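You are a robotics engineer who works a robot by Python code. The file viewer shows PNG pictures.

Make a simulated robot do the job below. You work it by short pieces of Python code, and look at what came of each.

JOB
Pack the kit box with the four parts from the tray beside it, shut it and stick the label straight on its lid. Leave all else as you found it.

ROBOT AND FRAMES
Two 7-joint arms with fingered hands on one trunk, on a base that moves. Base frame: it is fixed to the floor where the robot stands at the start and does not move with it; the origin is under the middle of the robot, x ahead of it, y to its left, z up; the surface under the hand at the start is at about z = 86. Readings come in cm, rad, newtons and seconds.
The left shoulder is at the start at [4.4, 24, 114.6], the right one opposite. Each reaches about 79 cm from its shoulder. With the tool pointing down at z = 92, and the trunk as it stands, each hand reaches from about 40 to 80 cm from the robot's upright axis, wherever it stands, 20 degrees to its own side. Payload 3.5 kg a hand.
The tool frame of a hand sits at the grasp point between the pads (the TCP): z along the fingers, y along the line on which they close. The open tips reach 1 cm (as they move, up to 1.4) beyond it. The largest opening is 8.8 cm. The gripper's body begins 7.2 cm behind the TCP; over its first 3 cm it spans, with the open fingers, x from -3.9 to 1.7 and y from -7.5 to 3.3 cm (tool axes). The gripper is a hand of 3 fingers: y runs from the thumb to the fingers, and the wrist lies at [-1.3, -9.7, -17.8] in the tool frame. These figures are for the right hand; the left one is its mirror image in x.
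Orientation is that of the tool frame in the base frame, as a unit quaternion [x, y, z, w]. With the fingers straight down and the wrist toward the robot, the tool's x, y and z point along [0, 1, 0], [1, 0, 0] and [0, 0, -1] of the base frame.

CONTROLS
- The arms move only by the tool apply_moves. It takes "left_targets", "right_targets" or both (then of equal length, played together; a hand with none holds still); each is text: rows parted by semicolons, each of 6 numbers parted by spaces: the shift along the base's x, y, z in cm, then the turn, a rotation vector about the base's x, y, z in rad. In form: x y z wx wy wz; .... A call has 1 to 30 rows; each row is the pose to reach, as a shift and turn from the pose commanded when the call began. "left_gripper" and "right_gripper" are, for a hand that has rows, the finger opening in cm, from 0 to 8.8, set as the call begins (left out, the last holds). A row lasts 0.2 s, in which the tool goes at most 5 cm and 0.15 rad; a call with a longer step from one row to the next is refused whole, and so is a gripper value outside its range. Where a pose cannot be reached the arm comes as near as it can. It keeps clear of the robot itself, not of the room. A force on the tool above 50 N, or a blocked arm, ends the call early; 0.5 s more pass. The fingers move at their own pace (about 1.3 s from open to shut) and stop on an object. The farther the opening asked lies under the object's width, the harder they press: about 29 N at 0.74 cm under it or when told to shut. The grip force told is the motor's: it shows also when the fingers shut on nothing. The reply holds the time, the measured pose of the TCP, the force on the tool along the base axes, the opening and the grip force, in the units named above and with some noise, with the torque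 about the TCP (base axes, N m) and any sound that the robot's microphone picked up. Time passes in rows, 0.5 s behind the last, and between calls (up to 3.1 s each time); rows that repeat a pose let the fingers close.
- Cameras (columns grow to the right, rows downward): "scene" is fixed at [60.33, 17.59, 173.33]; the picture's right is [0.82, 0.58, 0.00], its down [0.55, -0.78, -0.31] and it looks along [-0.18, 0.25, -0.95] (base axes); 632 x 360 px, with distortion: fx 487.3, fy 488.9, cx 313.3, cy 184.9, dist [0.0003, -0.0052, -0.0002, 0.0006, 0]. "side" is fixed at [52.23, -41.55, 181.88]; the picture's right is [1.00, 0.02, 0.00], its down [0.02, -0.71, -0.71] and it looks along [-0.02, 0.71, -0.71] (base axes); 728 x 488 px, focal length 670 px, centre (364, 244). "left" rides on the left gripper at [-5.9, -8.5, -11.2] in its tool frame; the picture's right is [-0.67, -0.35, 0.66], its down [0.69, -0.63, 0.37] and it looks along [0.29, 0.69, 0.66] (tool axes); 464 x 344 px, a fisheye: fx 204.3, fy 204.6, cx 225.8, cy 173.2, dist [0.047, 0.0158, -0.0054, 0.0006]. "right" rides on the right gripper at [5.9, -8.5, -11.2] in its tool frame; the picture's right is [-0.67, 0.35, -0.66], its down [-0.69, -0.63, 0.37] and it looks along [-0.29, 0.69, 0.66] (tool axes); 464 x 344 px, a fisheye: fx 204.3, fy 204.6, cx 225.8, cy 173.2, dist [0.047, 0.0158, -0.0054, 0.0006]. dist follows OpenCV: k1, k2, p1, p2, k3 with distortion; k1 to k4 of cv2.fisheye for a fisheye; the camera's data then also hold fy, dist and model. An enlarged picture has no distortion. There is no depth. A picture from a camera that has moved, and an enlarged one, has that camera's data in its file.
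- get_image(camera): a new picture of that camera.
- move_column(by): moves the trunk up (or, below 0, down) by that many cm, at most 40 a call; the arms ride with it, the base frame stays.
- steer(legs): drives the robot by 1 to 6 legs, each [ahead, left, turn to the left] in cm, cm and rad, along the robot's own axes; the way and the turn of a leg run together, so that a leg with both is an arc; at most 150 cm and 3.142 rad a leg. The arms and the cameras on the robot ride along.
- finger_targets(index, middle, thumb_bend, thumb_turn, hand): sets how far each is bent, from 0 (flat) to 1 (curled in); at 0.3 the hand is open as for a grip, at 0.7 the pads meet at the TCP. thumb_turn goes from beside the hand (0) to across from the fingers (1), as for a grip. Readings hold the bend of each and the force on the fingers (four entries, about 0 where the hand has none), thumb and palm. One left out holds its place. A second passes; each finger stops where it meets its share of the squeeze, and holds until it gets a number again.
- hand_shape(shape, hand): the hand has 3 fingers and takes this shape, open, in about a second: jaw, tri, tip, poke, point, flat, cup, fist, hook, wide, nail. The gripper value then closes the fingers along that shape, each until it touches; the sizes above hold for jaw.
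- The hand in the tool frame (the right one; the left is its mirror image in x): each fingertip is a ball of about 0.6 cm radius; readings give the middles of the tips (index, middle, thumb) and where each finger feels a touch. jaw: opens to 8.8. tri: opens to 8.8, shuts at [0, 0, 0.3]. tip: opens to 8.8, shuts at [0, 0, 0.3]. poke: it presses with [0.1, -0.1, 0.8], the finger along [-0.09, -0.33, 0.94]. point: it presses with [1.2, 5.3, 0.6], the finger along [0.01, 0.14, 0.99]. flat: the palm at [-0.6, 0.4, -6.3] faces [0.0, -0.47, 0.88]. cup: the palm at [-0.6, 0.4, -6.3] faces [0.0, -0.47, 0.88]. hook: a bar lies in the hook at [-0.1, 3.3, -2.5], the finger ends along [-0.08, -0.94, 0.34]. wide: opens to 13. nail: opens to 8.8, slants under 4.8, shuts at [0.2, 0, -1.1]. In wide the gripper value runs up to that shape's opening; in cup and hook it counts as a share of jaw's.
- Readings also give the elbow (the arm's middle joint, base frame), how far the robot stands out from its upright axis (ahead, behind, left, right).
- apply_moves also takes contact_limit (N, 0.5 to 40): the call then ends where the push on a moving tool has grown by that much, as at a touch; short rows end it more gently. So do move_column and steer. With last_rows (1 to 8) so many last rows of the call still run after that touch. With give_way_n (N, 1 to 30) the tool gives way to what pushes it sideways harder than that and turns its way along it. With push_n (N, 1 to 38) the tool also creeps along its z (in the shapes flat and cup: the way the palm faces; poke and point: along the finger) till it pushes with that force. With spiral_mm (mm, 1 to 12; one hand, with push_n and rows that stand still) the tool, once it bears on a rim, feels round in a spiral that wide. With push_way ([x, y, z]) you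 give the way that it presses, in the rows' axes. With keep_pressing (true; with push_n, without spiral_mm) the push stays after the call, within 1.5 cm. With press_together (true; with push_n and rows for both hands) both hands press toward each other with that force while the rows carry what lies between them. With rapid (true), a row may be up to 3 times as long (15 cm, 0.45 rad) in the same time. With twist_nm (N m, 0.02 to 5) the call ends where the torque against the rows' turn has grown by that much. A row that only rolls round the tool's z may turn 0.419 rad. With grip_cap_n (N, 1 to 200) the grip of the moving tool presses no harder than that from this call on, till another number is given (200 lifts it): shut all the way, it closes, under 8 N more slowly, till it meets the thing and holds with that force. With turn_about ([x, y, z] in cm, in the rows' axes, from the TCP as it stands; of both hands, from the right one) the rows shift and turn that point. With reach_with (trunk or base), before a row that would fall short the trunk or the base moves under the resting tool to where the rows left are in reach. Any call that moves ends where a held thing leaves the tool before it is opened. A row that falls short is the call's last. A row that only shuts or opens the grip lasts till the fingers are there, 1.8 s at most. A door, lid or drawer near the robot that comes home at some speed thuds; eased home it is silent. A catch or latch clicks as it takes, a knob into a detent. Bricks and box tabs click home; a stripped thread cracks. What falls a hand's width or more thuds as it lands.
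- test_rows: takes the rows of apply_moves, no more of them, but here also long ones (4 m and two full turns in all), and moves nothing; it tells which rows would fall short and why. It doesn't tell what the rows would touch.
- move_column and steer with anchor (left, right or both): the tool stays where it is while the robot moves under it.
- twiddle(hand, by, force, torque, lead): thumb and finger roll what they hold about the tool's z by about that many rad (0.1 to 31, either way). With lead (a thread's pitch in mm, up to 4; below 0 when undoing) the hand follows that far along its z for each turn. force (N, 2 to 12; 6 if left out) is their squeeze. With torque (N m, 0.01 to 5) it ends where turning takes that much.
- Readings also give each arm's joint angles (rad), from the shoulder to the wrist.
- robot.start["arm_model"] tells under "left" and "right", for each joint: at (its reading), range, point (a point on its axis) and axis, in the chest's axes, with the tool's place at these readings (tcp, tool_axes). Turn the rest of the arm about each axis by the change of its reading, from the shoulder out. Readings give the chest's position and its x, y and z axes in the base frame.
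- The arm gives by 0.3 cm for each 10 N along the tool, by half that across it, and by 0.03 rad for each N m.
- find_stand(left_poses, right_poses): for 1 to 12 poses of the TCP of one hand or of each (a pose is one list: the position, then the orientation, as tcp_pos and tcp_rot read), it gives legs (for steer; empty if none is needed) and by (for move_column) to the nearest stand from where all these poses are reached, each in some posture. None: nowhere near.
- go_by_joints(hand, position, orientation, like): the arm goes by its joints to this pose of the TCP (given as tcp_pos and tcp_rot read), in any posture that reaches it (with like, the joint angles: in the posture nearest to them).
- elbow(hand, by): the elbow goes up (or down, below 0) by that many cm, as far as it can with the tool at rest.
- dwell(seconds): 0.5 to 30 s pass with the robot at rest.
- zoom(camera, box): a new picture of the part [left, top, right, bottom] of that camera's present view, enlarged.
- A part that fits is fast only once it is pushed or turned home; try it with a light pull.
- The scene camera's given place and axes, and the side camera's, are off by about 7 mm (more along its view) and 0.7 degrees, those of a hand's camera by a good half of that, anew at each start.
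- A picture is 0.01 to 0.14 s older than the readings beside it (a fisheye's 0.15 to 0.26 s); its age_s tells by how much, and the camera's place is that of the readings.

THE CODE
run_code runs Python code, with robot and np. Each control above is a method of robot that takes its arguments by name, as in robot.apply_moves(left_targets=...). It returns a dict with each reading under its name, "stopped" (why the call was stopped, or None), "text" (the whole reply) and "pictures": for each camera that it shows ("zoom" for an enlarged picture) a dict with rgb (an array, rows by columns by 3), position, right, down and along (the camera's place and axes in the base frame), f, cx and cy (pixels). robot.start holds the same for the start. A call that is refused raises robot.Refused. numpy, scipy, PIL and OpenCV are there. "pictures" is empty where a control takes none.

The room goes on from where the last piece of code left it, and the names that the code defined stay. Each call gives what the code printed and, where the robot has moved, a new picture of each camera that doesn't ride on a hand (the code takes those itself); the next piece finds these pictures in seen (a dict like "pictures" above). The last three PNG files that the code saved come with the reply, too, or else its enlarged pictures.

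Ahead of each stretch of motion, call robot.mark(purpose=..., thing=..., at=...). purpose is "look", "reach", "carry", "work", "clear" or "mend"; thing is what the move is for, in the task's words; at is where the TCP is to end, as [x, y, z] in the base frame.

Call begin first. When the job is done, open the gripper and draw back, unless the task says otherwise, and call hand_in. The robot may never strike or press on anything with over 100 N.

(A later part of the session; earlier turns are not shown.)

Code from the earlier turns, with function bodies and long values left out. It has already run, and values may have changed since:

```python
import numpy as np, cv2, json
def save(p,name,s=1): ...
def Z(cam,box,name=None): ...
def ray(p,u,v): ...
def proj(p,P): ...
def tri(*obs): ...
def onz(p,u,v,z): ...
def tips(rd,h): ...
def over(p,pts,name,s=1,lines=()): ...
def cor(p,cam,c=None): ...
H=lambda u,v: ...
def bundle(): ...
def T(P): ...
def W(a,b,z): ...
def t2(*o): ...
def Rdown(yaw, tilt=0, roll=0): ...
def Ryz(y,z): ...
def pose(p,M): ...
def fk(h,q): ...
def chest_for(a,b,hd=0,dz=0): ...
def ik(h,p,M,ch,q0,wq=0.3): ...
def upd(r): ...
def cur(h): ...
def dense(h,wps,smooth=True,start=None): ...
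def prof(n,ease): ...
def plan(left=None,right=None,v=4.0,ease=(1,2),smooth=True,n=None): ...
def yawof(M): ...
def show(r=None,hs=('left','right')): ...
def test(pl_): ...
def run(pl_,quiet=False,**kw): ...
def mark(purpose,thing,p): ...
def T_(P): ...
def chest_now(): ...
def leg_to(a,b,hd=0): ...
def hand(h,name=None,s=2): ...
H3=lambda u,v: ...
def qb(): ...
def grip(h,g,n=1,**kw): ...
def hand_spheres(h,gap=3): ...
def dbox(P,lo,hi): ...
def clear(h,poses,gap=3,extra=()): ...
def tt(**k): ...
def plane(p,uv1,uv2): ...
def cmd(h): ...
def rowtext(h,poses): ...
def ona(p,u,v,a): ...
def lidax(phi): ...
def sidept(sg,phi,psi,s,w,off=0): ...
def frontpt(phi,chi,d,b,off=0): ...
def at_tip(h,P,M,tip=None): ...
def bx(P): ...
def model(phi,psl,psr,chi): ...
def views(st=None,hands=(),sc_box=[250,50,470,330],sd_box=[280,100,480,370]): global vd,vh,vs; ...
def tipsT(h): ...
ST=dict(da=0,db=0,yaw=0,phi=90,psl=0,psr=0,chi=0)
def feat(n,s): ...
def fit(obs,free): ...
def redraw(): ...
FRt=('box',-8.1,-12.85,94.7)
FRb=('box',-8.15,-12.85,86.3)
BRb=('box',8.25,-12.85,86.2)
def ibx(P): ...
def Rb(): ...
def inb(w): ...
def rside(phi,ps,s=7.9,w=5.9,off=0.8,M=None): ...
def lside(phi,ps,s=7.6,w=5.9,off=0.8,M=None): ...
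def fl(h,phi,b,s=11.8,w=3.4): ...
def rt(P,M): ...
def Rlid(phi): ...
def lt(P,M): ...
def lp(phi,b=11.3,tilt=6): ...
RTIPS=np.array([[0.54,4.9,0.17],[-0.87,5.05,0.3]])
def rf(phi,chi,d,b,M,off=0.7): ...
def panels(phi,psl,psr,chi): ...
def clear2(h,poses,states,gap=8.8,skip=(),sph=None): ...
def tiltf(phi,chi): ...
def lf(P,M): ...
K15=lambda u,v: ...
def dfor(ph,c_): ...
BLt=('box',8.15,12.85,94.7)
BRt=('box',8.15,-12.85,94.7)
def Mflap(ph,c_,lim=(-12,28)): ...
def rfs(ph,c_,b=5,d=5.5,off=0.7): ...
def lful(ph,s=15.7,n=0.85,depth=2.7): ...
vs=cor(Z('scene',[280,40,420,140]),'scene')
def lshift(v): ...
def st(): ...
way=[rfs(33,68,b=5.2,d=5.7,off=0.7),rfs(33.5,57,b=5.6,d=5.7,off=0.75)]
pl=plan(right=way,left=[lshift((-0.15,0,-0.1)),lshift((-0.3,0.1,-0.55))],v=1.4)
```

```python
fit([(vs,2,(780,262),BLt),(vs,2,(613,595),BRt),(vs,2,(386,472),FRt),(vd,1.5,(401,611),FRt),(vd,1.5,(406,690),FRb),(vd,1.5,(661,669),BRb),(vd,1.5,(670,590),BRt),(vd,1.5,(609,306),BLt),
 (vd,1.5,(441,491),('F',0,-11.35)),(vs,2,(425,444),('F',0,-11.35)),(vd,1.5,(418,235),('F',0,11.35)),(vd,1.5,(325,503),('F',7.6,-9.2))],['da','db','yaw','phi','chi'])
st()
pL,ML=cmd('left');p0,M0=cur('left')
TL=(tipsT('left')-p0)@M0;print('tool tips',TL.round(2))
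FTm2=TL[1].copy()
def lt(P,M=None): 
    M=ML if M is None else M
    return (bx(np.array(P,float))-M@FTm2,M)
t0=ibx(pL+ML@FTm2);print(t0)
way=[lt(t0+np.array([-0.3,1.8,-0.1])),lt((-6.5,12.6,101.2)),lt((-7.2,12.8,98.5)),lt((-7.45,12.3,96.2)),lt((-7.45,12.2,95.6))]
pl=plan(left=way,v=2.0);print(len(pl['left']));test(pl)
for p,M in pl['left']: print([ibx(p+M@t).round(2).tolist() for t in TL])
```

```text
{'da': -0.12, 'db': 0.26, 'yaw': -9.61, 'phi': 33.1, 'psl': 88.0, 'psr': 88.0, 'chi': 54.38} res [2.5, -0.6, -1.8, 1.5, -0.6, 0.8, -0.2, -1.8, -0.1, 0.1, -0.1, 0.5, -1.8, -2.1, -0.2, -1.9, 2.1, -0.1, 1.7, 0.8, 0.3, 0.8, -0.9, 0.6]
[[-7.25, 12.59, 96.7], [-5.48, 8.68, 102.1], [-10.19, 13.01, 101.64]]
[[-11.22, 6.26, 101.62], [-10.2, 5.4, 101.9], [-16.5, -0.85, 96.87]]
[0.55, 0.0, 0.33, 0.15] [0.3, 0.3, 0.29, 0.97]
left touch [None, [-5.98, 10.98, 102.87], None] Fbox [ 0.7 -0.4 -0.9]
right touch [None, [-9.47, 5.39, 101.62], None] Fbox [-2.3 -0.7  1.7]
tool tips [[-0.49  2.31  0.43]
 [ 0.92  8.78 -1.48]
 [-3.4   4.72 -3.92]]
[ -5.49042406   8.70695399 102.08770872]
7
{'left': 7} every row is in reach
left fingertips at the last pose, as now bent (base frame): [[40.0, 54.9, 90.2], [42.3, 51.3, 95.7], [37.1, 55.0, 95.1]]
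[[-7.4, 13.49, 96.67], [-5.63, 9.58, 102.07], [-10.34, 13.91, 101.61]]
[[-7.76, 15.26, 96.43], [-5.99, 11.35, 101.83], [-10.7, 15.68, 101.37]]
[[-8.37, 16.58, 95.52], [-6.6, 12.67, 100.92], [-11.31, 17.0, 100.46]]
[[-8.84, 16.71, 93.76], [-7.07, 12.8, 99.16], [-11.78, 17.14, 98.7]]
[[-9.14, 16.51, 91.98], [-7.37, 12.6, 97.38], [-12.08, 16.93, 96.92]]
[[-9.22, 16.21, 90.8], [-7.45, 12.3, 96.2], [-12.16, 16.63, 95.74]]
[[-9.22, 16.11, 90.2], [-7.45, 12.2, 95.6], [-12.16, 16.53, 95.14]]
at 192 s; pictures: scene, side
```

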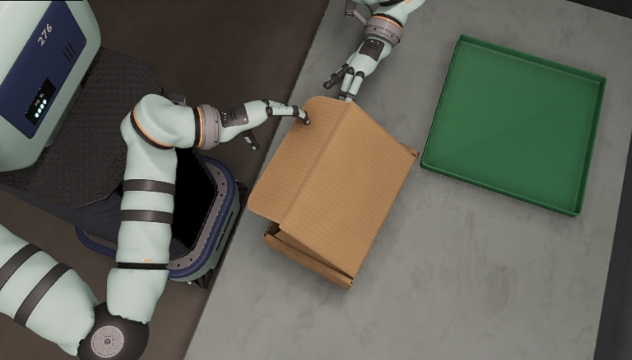

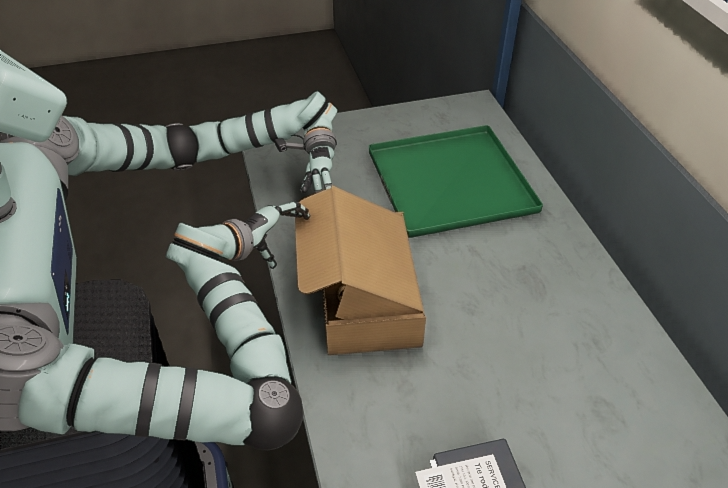

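```python
way=[lt(t0+np.array([-0.2,1.8,-0.35])),lt((-6.4,12.6,101.0)),lt((-7.2,12.8,98.5)),lt((-7.45,12.35,96.3)),lt((-7.45,12.25,95.7))]
pl=plan(left=way,v=2.0)
mark('reach','front-left corner of the kit box',way[-1][0])
r=run(pl);show(None,('right',));st()
S=(ST['phi'],88,88,ST['chi'])
vr=cor(Z('right',[140,120,240,220]),'right'); over(vr,[],'a.png',2,model(*S))
vd=cor(Z('side',[280,100,480,370]),'side'); over(vd,[],'b.png',1.5,model(*S))
v2=cor(Z('scene',[280,60,400,150]),'scene');over(v2,[],'c.png',2,model(*S))
```

```text
stopped: None t 193.6 []
left [-5.91 19.7  89.35] y [-0.06 -0.8   0.6 ] z [-0.05 -0.6  -0.8 ] F [-0.2  0.2 -1.3] gap 4.26 grip 0.1 ff [0.0, 0.0, 0.0, 0.0, 0.0, 0.0] elbow [-32.  38.  97.] q [ 0.76  0.69 -0.21  1.12  2.66 -1.95 -0.83]
right [-13.25   5.17  99.52] y [0.66 0.57 0.49] z [ 0.5   0.16 -0.85] F [-1.   0.1  1.9] gap 8.79 grip 0.0 ff [0.0, 1.9, 0.0, 0.0, 0.1, 0.0] elbow [-22. -32. 107.] q [ 1.31  0.57 -1.19  2.24  0.69 -1.7   1.66]
[[-9.27, 16.07, 90.4], [-7.46, 12.1, 95.97], [-12.22, 16.5, 95.33]]
[[-11.24, 6.31, 101.62], [-10.22, 5.45, 101.89], [-16.53, -0.79, 96.87]]
[0.55, 0.0, 0.33, 0.15] [0.3, 0.3, 0.29, 0.97]
left touch [None, [-8.01, 14.5, 96.58], None] Fbox [-0.2  0.1 -1.3]
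right touch [None, [-9.45, 5.56, 101.43], None] Fbox [-1.  -0.1  1.9]
at 194 s; pictures: scene, side, a.png, b.png, c.png
```

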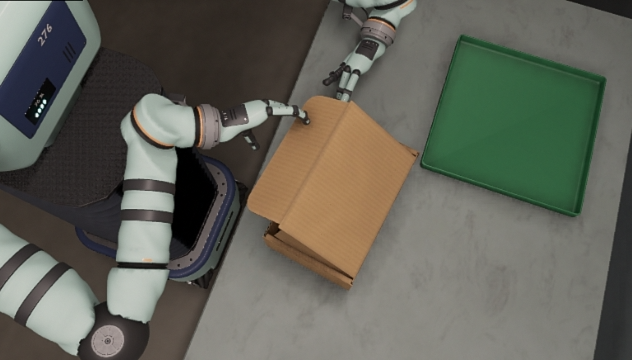

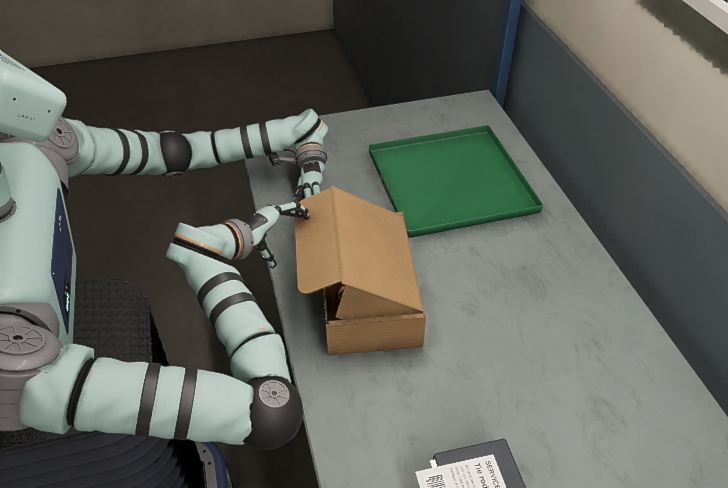

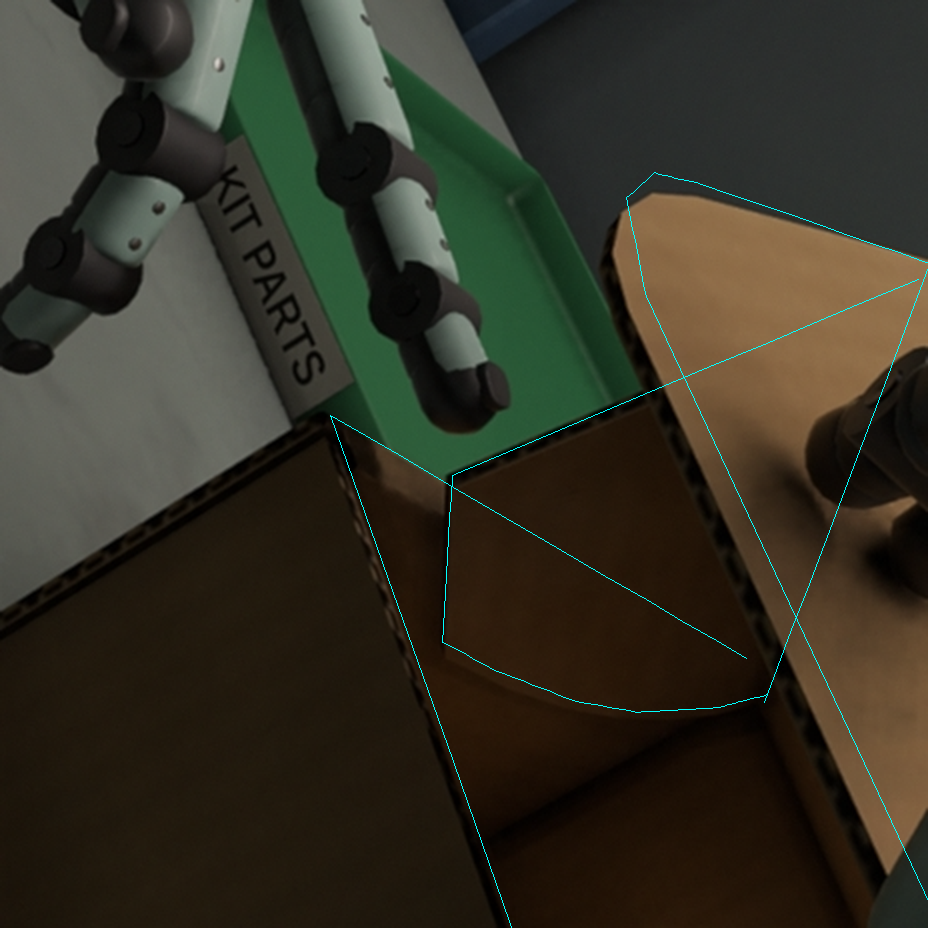

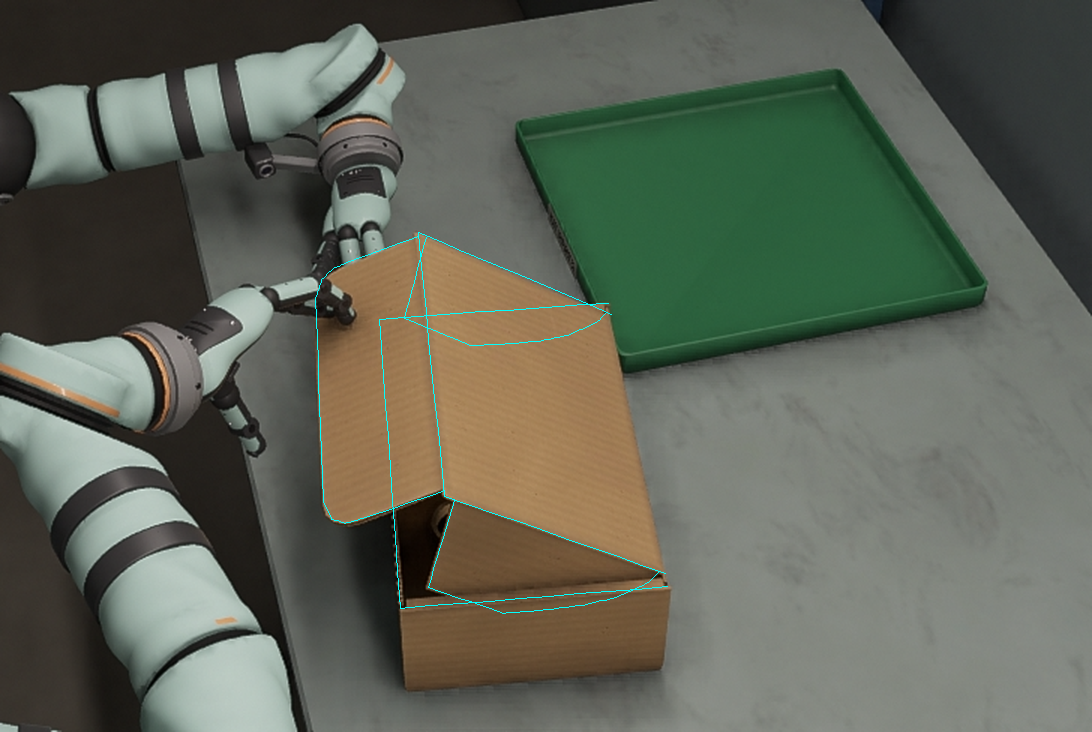

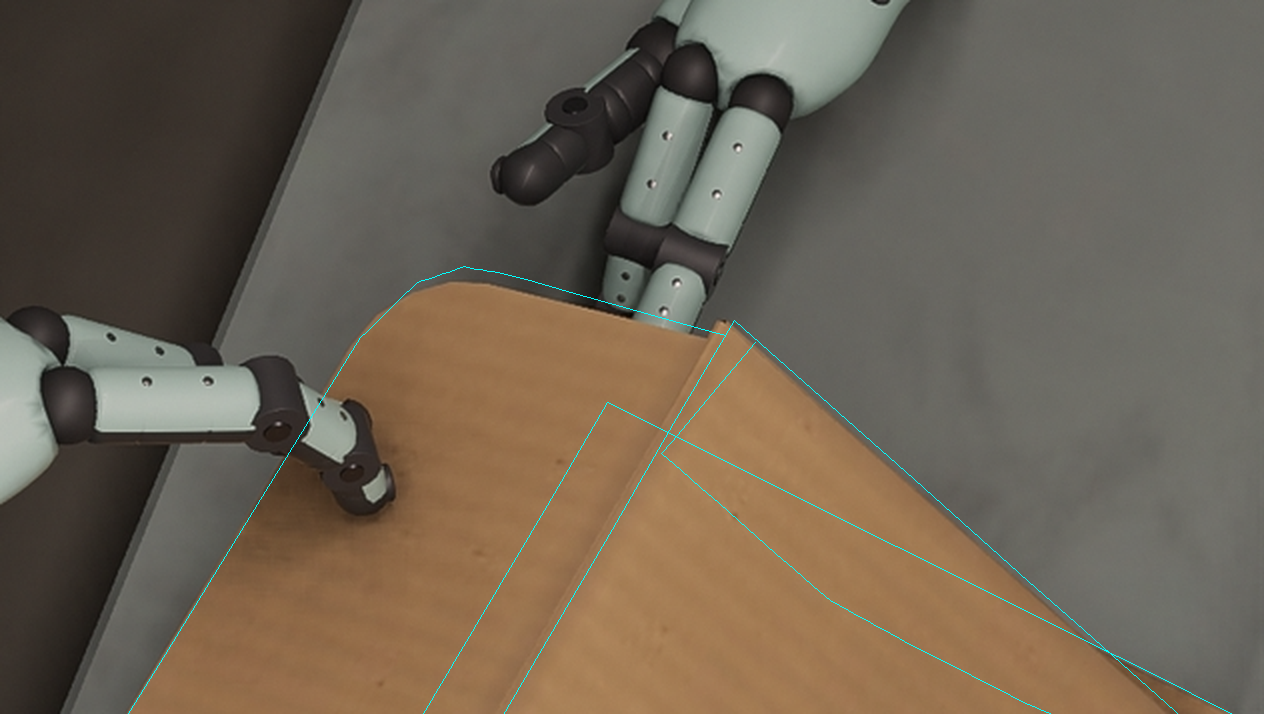

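```python
tl=tipsT('left')
pts=[W(*t) for t in tl]+[W(*bx(np.array([a,b,94.65]))) for a,b in((-8.1,12.85),(-7.46,12.1),(-8.1,12.0),(-6.5,12.0))]
print([proj(vr,p).round(1)*2 for p in pts])
over(vr,pts,'a.png',2,())
vl=cor(Z('left',[130,100,300,270]),'left'); over(vl,pts,'b.png',2,model(*S))
print([proj(vl,p).round(1)*2 for p in pts])
```

```text
[array([ -7. , 362.8]), array([440.8, 426.2]), array([109.4,  65. ]), array([326.8, 416.4]), array([366.8, 472. ]), array([343.6, 463.8]), array([404.6, 497.2])]
[array([565.6, 436.6]), array([337.4, 234.8]), array([452.6,  95.8]), array([393.2, 265.8]), array([385.6, 279. ]), array([406. , 256.2]), array([359.6, 309.4])]
at 194 s; pictures: a.png, b.png
```

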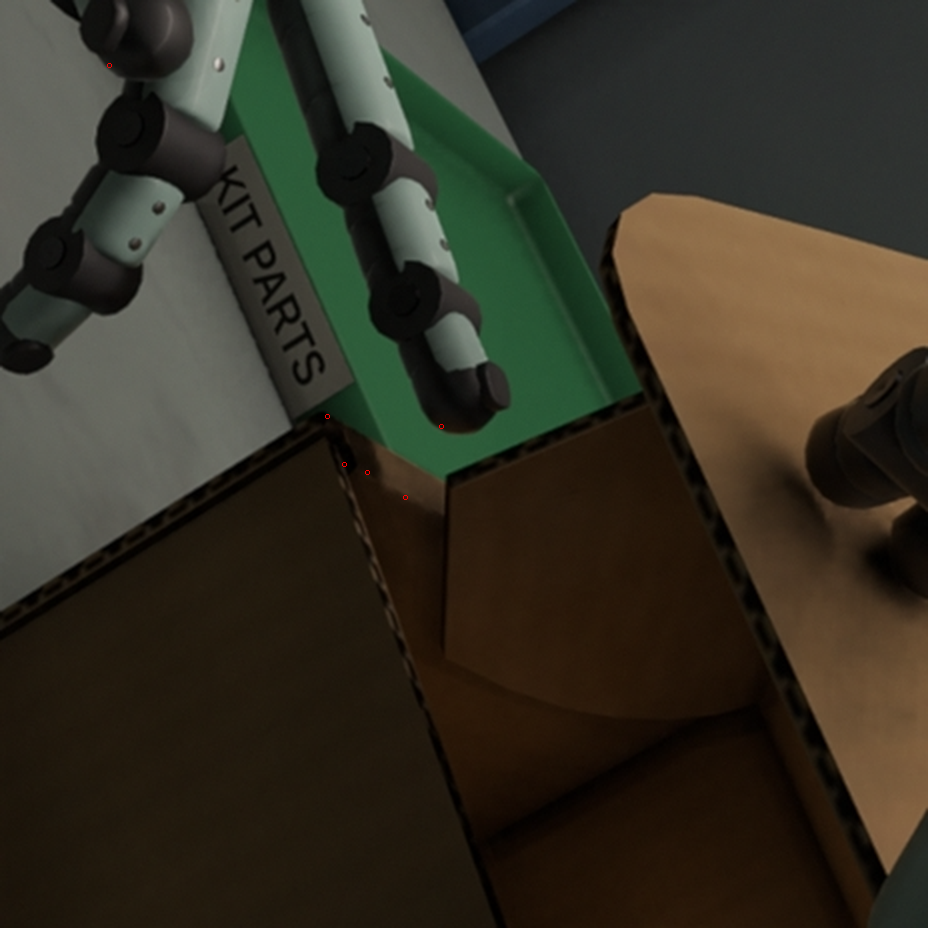

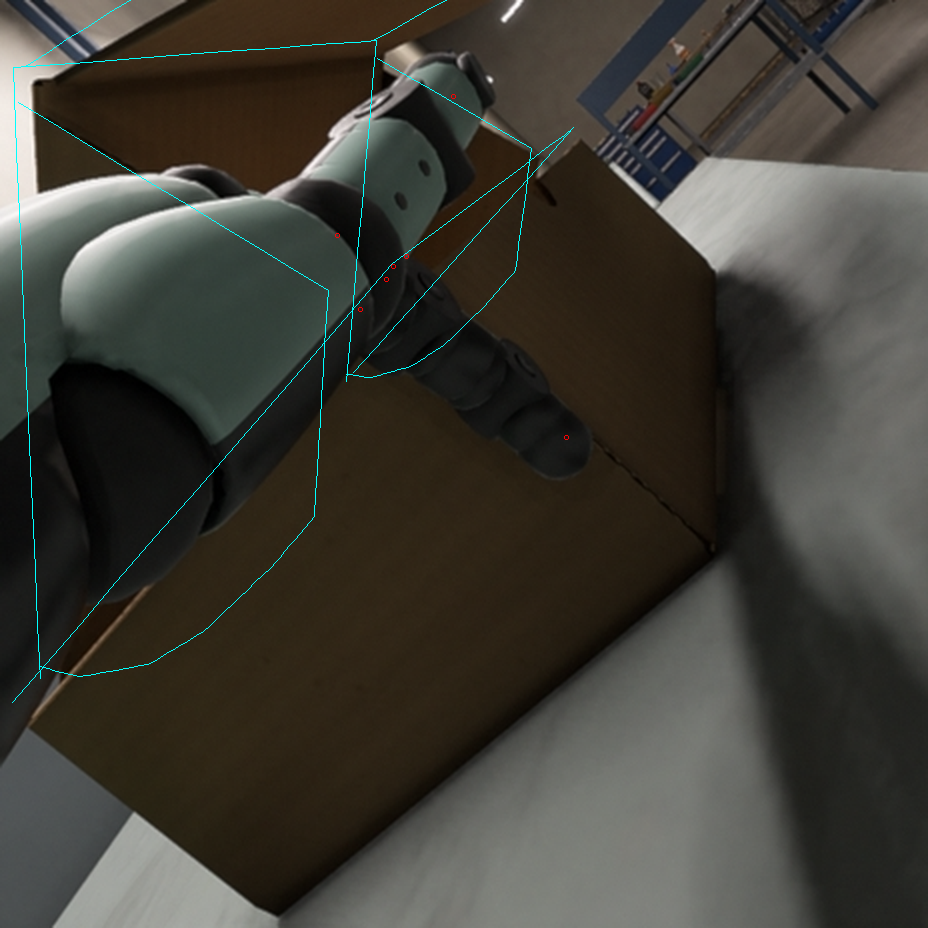

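```python
pL,ML=cmd('left')
ps=[lshift((-0.1,-0.2,-0.35)),lshift((-0.1,-0.2,-0.75)),lshift((-0.1,-0.2,-1.1)),lshift((-0.1,-0.2,-1.4)),lshift((-0.1,-0.2,-1.7))]
mark('work','front-left corner of the kit box',ps[-1][0])
r=run({'left':ps},contact_limit=6);show(None,('right',));st()
vr=cor(Z('right',[140,120,240,220]),'right'); over(vr,[W(*t) for t in tipsT('left')],'a.png',2,model(*S))
vd=cor(Z('side',[280,100,480,370]),'side'); over(vd,[],'b.png',1.5,model(*S))
```

```text
stopped: None t 194.9 []
left [-6.01 19.66 87.78] y [-0.06 -0.79  0.61] z [-0.05 -0.6  -0.8 ] F [-0.4 -1.2  4.3] gap 4.26 grip 1.7 ff [0.0, 4.7, 0.0, 0.1, 0.0, 0.0] elbow [-32.  38.  97.] q [ 0.74  0.67 -0.21  1.09  2.65 -1.95 -0.87]
right [-13.34   5.2   99.35] y [0.66 0.57 0.49] z [ 0.5   0.16 -0.85] F [-1.   0.6  1.9] gap 8.79 grip 0.1 ff [0.0, 1.8, 0.1, 0.1, 0.0, 0.0] elbow [-22. -32. 107.] q [ 1.31  0.57 -1.19  2.24  0.69 -1.7   1.66]
[[-9.35, 16.0, 88.84], [-7.56, 12.12, 94.94], [-12.3, 16.46, 93.76]]
[[-11.34, 6.33, 101.45], [-10.31, 5.47, 101.72], [-16.64, -0.78, 96.7]]
[0.55, 0.0, 0.33, 0.16] [0.3, 0.3, 0.29, 0.97]
left touch [None, [-7.6, 12.56, 94.47], None] Fbox [-0.2 -1.3  4.3]
right touch [None, [-9.62, 5.59, 101.27], None] Fbox [-1.1  0.4  1.9]
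at 195 s; pictures: scene, side, a.png, b.png
```

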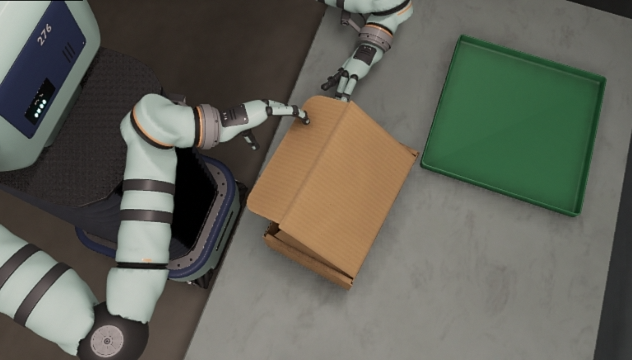

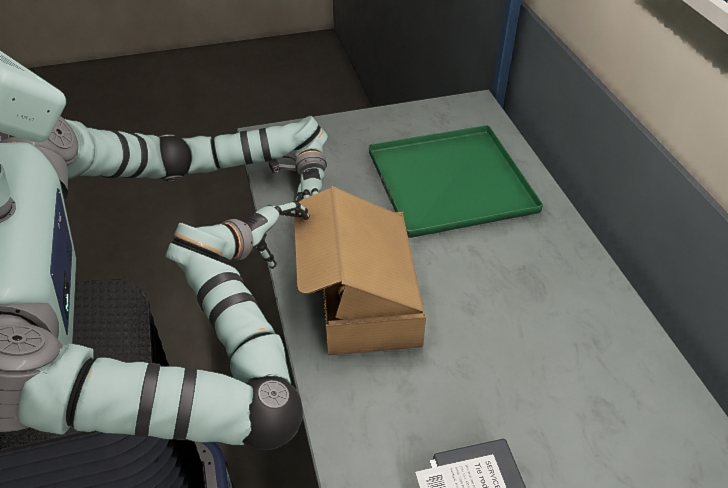

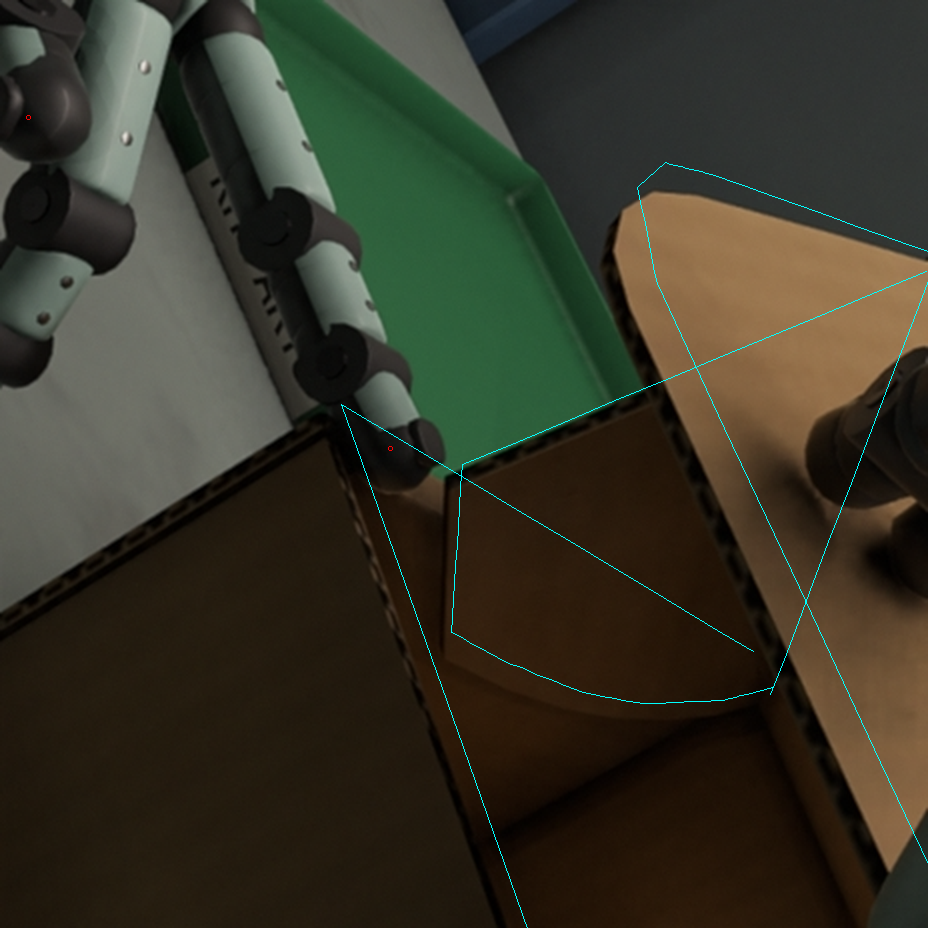

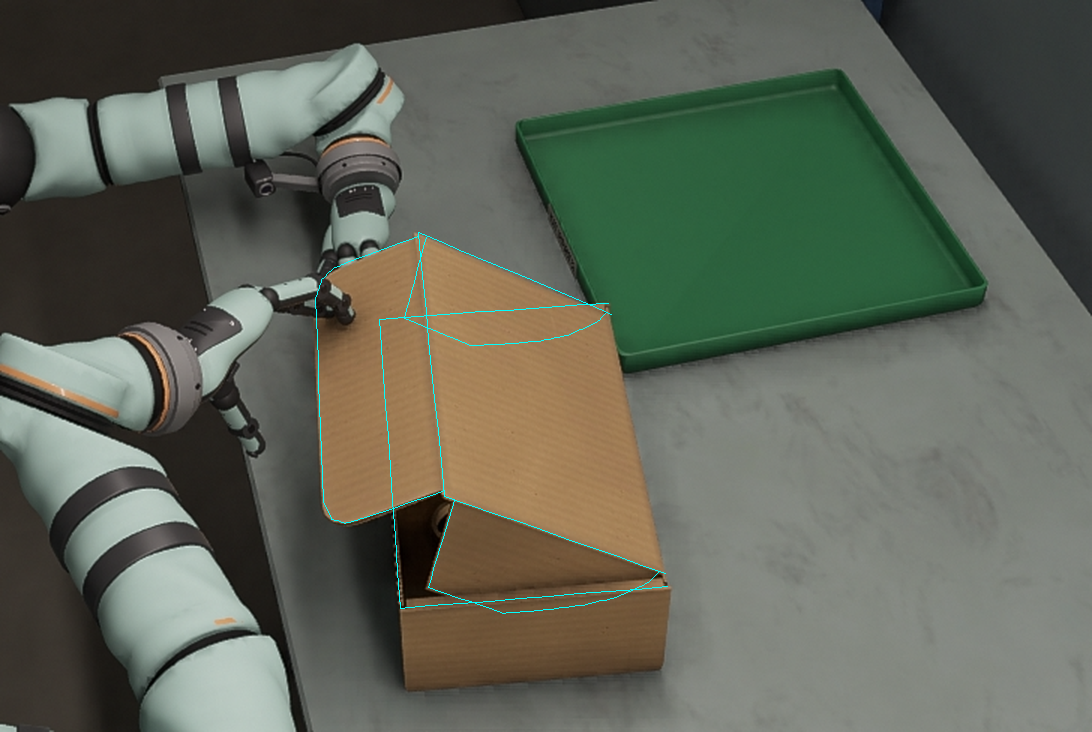

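```python
pL,ML=cmd('left')
way=[rfs(33.5,68,b=5.9,d=5.6,off=0.65),rfs(34,80,b=5.9,d=5.6,off=0.6),rfs(34,90,b=5.9,d=5.6,off=0.6)]
for (p,M) in way: print(ibx(p+M@RTIPS[0]).round(2),ibx(p+M@RTIPS[1]).round(2),ibx(p+M@np.array([0,-5,.1])).round(2))
pl=plan(right=way,v=1.4);n=len(pl['right']);pl['left']=[lshift((0,0,-0.35*min(1,(i+1)/2))) for i in range(n)];test(pl)
mark('work','front flap of the kit box lid',way[-1][0])
r=run(pl)
st()
views((33,88,88,88),('left','right'))
```

```text
[-11.17   6.32 100.57] [-10.04   5.48 100.79] [-15.9   -0.57  95.24]
[-10.42   6.33  99.71] [-9.3   5.47 99.93] [-14.94  -0.29  93.87]
[-9.72  6.33 99.01] [-8.61  5.47 99.23] [-1.405e+01 -4.000e-02  9.276e+01]
{'right': 6, 'left': 6} every row is in reach
left fingertips at the last pose, as now bent (base frame): [[39.9, 54.8, 88.3], [42.1, 51.1, 94.3], [37.0, 54.8, 93.2]]
right fingertips at the last pose, as now bent (base frame): [[40.8, 45.2, 98.9], [42.0, 44.4, 99.1], [37.1, 38.3, 92.7]]
stopped: None t 196.4 []
right [-11.43   5.11  96.07] y [0.56 0.52 0.64] z [ 0.61  0.27 -0.75] F [-3.8  0.5  2.4] gap 8.78 grip 0.0 ff [0.0, 4.8, 0.0, 0.0, 0.1, 0.1] elbow [-25. -34. 104.] q [ 1.2   0.62 -1.31  2.17  0.22 -1.43  1.69]
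left [-6.05 19.58 87.57] y [-0.06 -0.79  0.61] z [-0.05 -0.61 -0.79] F [ 1.  -1.   6.2] gap 4.27 grip 3.0 ff [0.0, 6.2, 0.0, 0.1, 0.1, 0.0] elbow [-32.  38.  97.] q [ 0.75  0.66 -0.21  1.07  2.65 -1.96 -0.88]
[[-9.38, 15.93, 88.63], [-7.45, 12.04, 95.0], [-12.35, 16.45, 93.57]]
[[-9.85, 6.3, 98.93], [-8.91, 5.48, 99.19], [-14.26, -0.2, 92.66]]
[0.55, 0.0, 0.34, 0.12] [0.3, 0.3, 0.29, 0.97]
left touch [None, [-7.56, 12.38, 94.67], None] Fbox [ 1.1 -0.8  6.2]
right touch [None, [-8.1, 5.58, 98.81], None] Fbox [-3.8 -0.2  2.4]
at 196 s; pictures: scene, side, a.png, b.png, c.png
```

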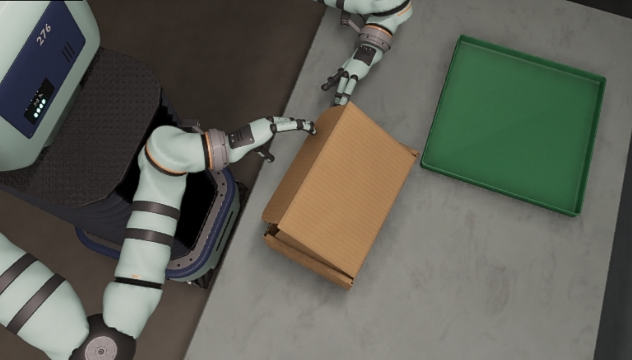

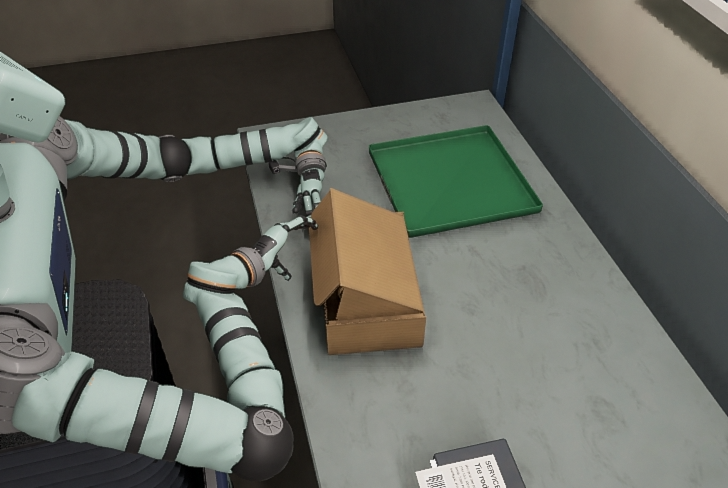

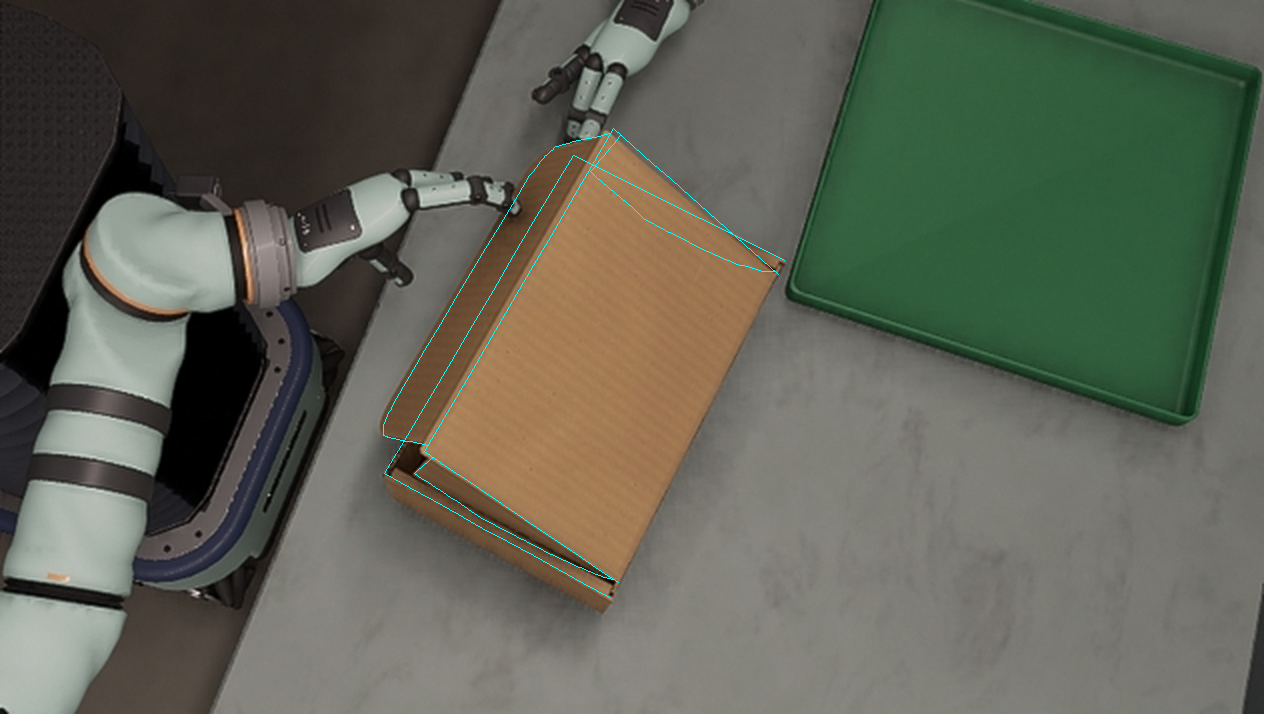

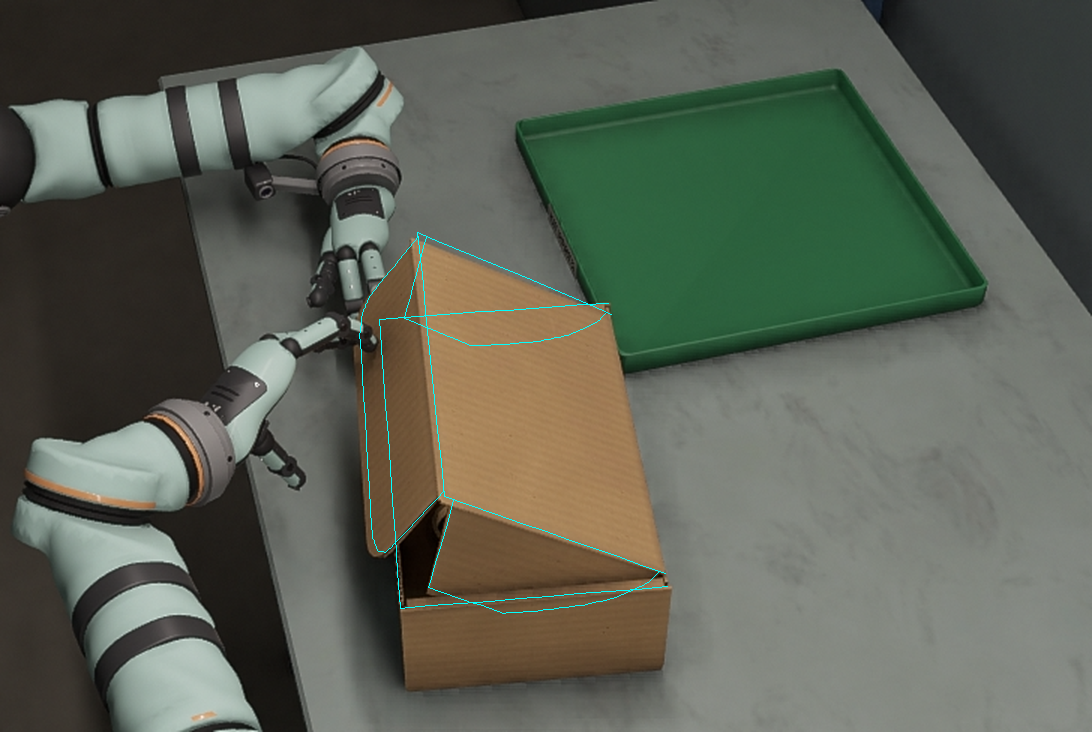

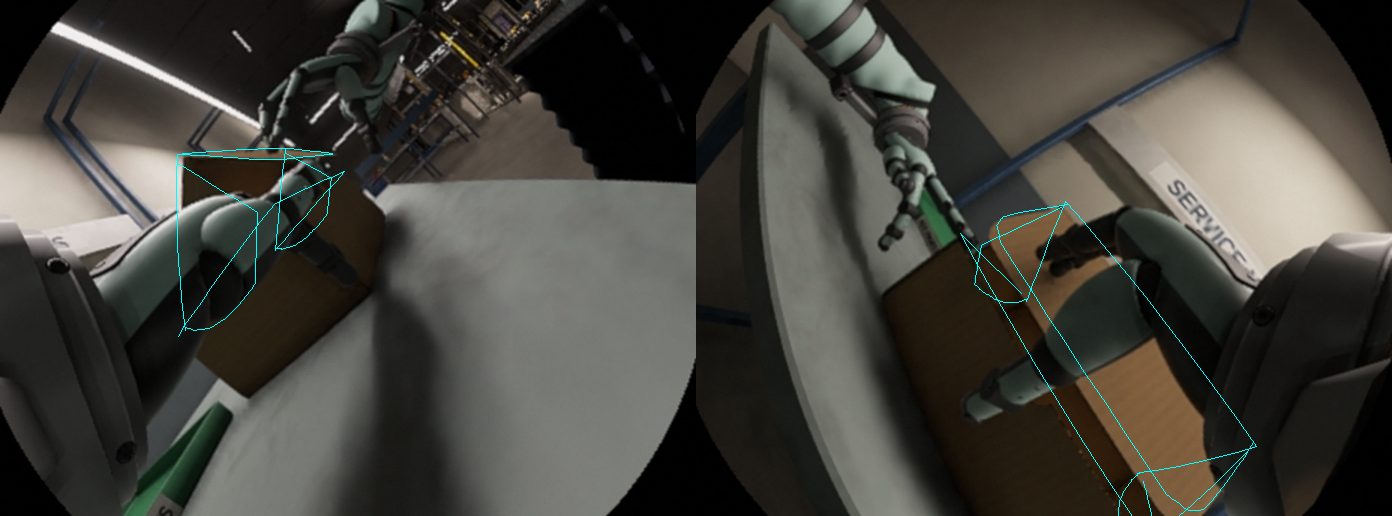

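```python
way=[rfs(33.3,99,b=5.9,d=5.6,off=0.6),rfs(31.6,109,b=5.9,d=5.6,off=0.6)]
for (p,M) in way: print(ibx(p+M@RTIPS[0]).round(2),ibx(p+M@RTIPS[1]).round(2),ibx(p+M@np.array([0,-5,.1])).round(2))
pl=plan(right=way,v=1.0);n=len(pl['right']);test(pl)
mark('work','front flap of the kit box lid',way[-1][0])
r=run(pl);show(None,('left',))
st()
S=(30.5,88,88,106)
vd=cor(Z('side',[300,250,400,350]),'side'); over(vd,[],'a.png',1.5,model(*S))
v2=cor(Z('scene',[240,80,430,300]),'scene');over(v2,[],'b.png',2,model(*S))
vr=cor(Z('right',[120,110,330,340]),'right'); over(vr,[],'c.png',2,model(*S))
```

```text
[-9.05  6.33 98.3 ] [-7.94  5.47 98.52] [-1.328e+01  9.000e-02  9.186e+01]
[-8.25  6.33 97.42] [-7.15  5.47 97.65] [-12.36   0.25  90.75]
{'right': 5} every row is in reach
right fingertips at the last pose, as now bent (base frame): [[42.3, 45.3, 97.4], [43.3, 44.6, 97.6], [38.7, 38.7, 90.7]]
stopped: None t 197.8 []
right [-9.88  4.95 94.36] y [0.54 0.49 0.69] z [ 0.64  0.3  -0.71] F [-4.1  0.1  2.1] gap 8.75 grip 0.0 ff [0.1, 4.2, 0.0, 0.1, 0.1, 0.0] elbow [-25. -35. 103.] q [ 1.17  0.62 -1.36  2.1   0.05 -1.33  1.75]
left [-6.04 19.57 87.58] y [-0.06 -0.79  0.61] z [-0.05 -0.61 -0.79] F [1.4 0.  6.2] gap 4.27 grip 3.2 ff [0.0, 6.2, 0.0, 0.0, 0.1, 0.0] elbow [-32.  38.  97.] q [ 0.75  0.66 -0.21  1.07  2.65 -1.96 -0.88]
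[[-9.37, 15.92, 88.64], [-7.46, 12.04, 95.01], [-12.34, 16.45, 93.58]]
[[-8.37, 6.23, 97.46], [-7.41, 5.33, 97.76], [-12.62, 0.09, 90.73]]
[0.55, 0.0, 0.34, 0.12] [0.3, 0.3, 0.29, 0.97]
left touch [None, [-7.58, 12.46, 94.6], None] Fbox [1.3 0.2 6.2]
right touch [None, [-6.65, 5.4, 97.46], None] Fbox [-4.1 -0.6  2.1]
at 198 s; pictures: scene, side, a.png, b.png, c.png
```

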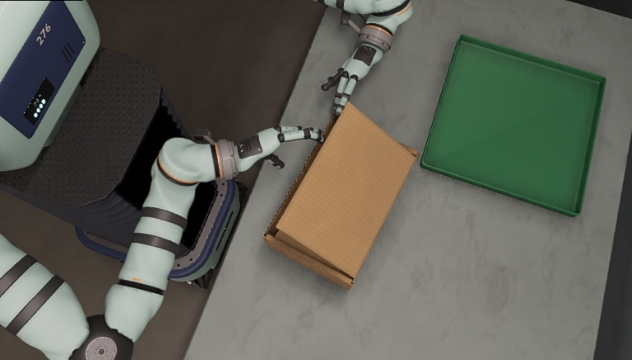

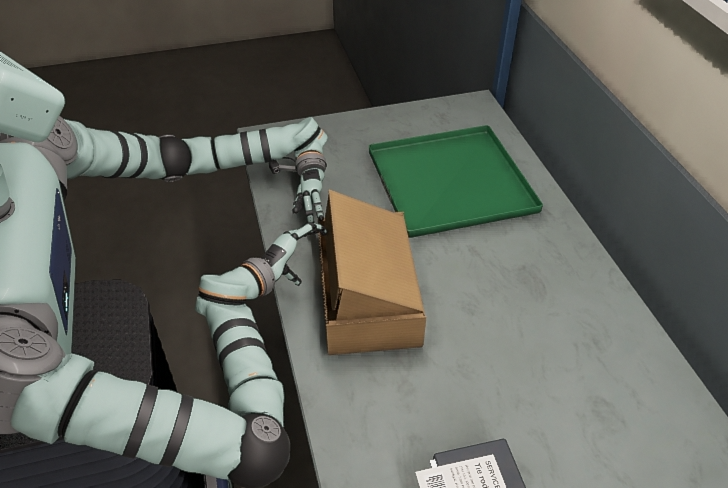

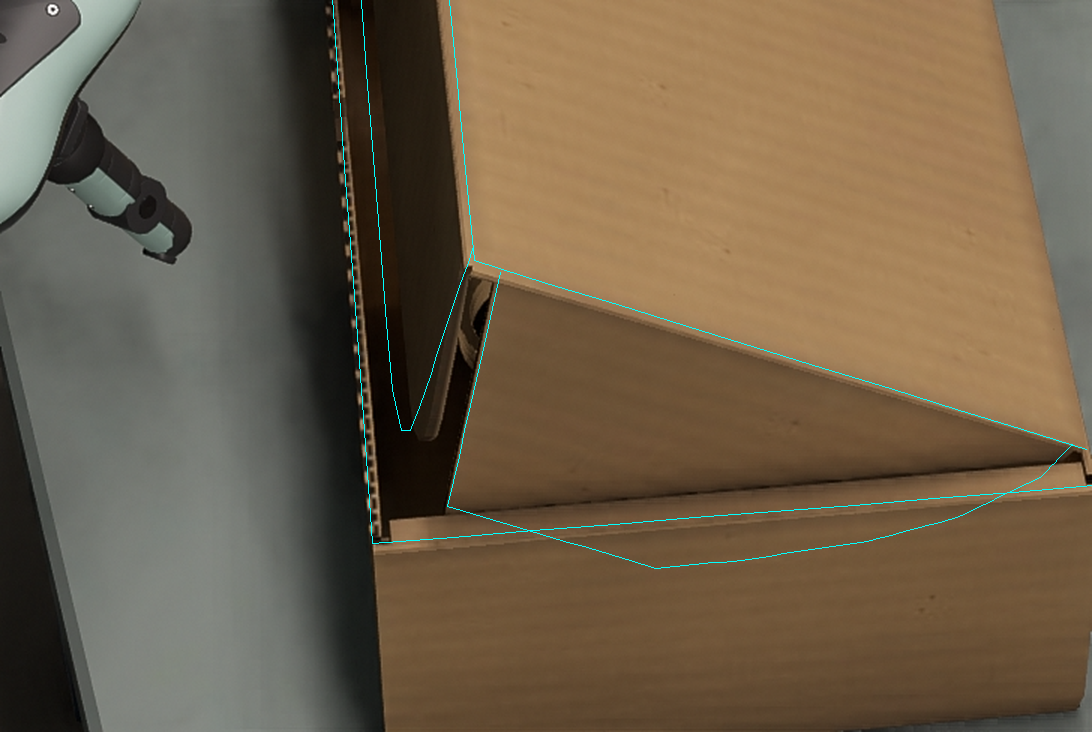

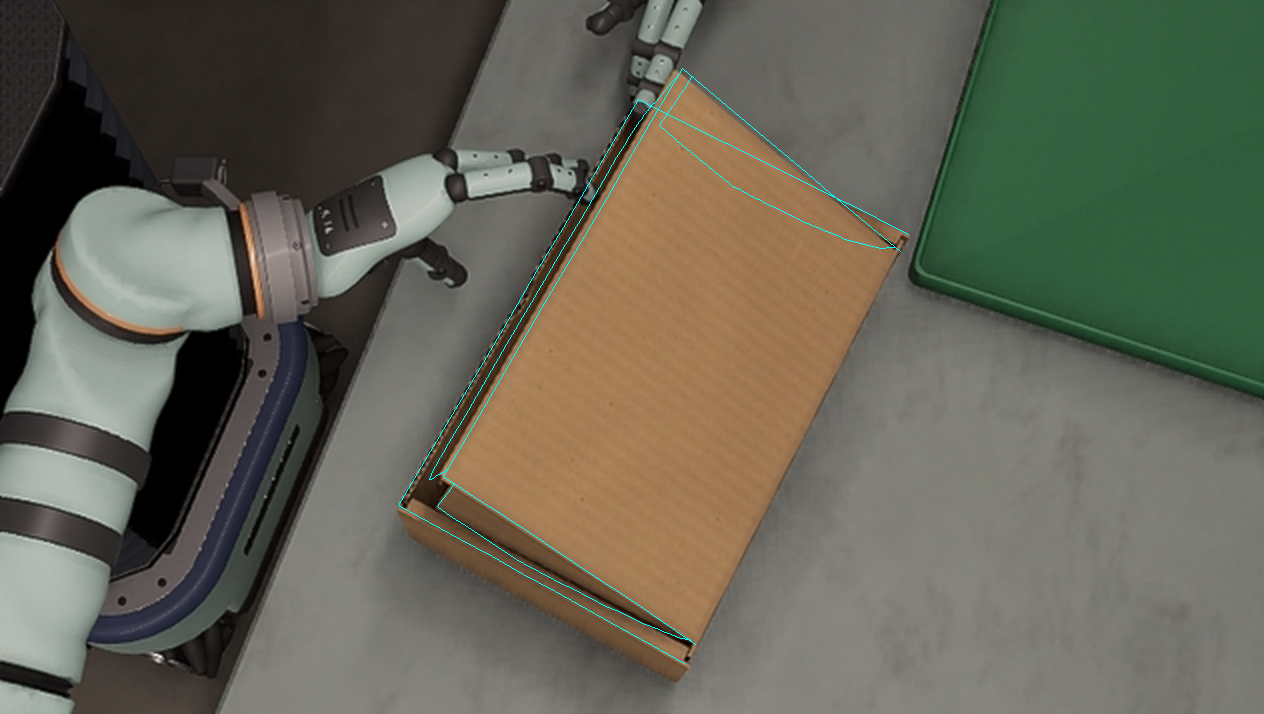

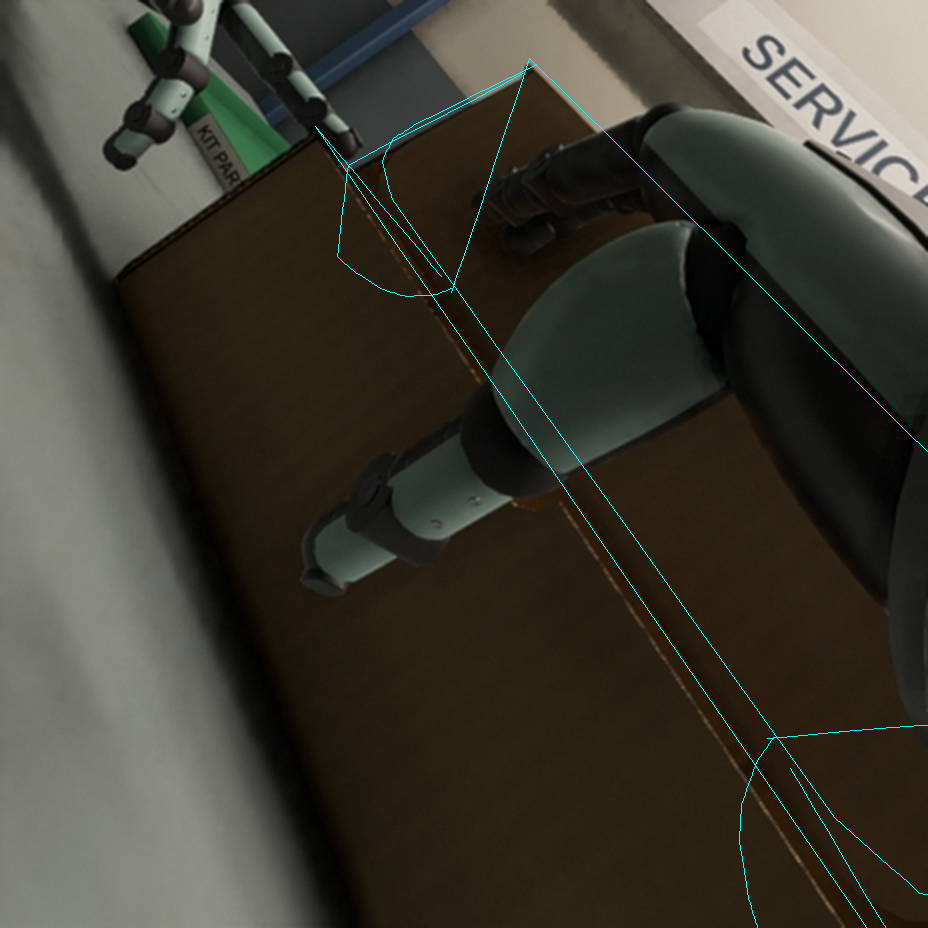

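```python
ST.update(phi=30,chi=109)
pR,MR=cmd('right')
def rshift(v): return (pR+Rb()@np.array(v,float),MR)
ps=[rshift((-0.03,0,-0.4)),rshift((-0.08,0,-0.9)),rshift((-0.15,0,-1.4)),rshift((-0.25,0,-1.8)),rshift((-0.3,0,-1.95))]
test({'right':ps})
mark('work','front flap of the kit box lid',ps[-1][0])
r=run({'right':ps});show(None,('left',))
st()
S=(24,88,88,107)
vd=cor(Z('side',[300,250,400,350]),'side'); over(vd,[],'a.png',1.5,model(*S))
v2=cor(Z('scene',[240,80,430,300]),'scene');over(v2,[],'b.png',2,model(*S))
vr=cor(Z('right',[120,110,330,340]),'right'); over(vr,[],'c.png',2,())
```

```text
{'right': 5} every row is in reach
right fingertips at the last pose, as now bent (base frame): [[42.0, 45.2, 95.4], [43.1, 44.5, 95.6], [38.4, 38.7, 88.7]]
stopped: None t 199.2 []
right [-9.99  5.12 92.38] y [0.54 0.48 0.69] z [ 0.64  0.3  -0.71] F [-2.2  0.5  2.1] gap 8.77 grip 0.1 ff [0.1, 2.5, 0.0, 0.0, 0.0, 0.0] elbow [-26. -35. 101.] q [ 1.13  0.6  -1.38  2.06 -0.01 -1.31  1.76]
left [-6.03 19.57 87.57] y [-0.06 -0.79  0.61] z [-0.05 -0.61 -0.79] F [0.4 0.1 5.9] gap 4.27 grip 2.7 ff [0.1, 6.1, 0.0, 0.0, 0.1, 0.1] elbow [-32.  38.  97.] q [ 0.74  0.66 -0.21  1.07  2.65 -1.96 -0.88]
[[-9.36, 15.92, 88.63], [-7.45, 12.04, 95.0], [-12.33, 16.45, 93.57]]
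[[-8.47, 6.36, 95.47], [-7.29, 5.44, 95.61], [-12.78, 0.25, 88.75]]
[0.55, 0.0, 0.34, 0.12] [0.3, 0.3, 0.29, 0.97]
left touch [None, [-7.69, 12.44, 94.64], None] Fbox [0.4 0.2 5.9]
right touch [None, [-6.76, 5.57, 95.45], None] Fbox [-2.3  0.2  2.1]
at 199 s; pictures: scene, side, a.png, b.png, c.png
```

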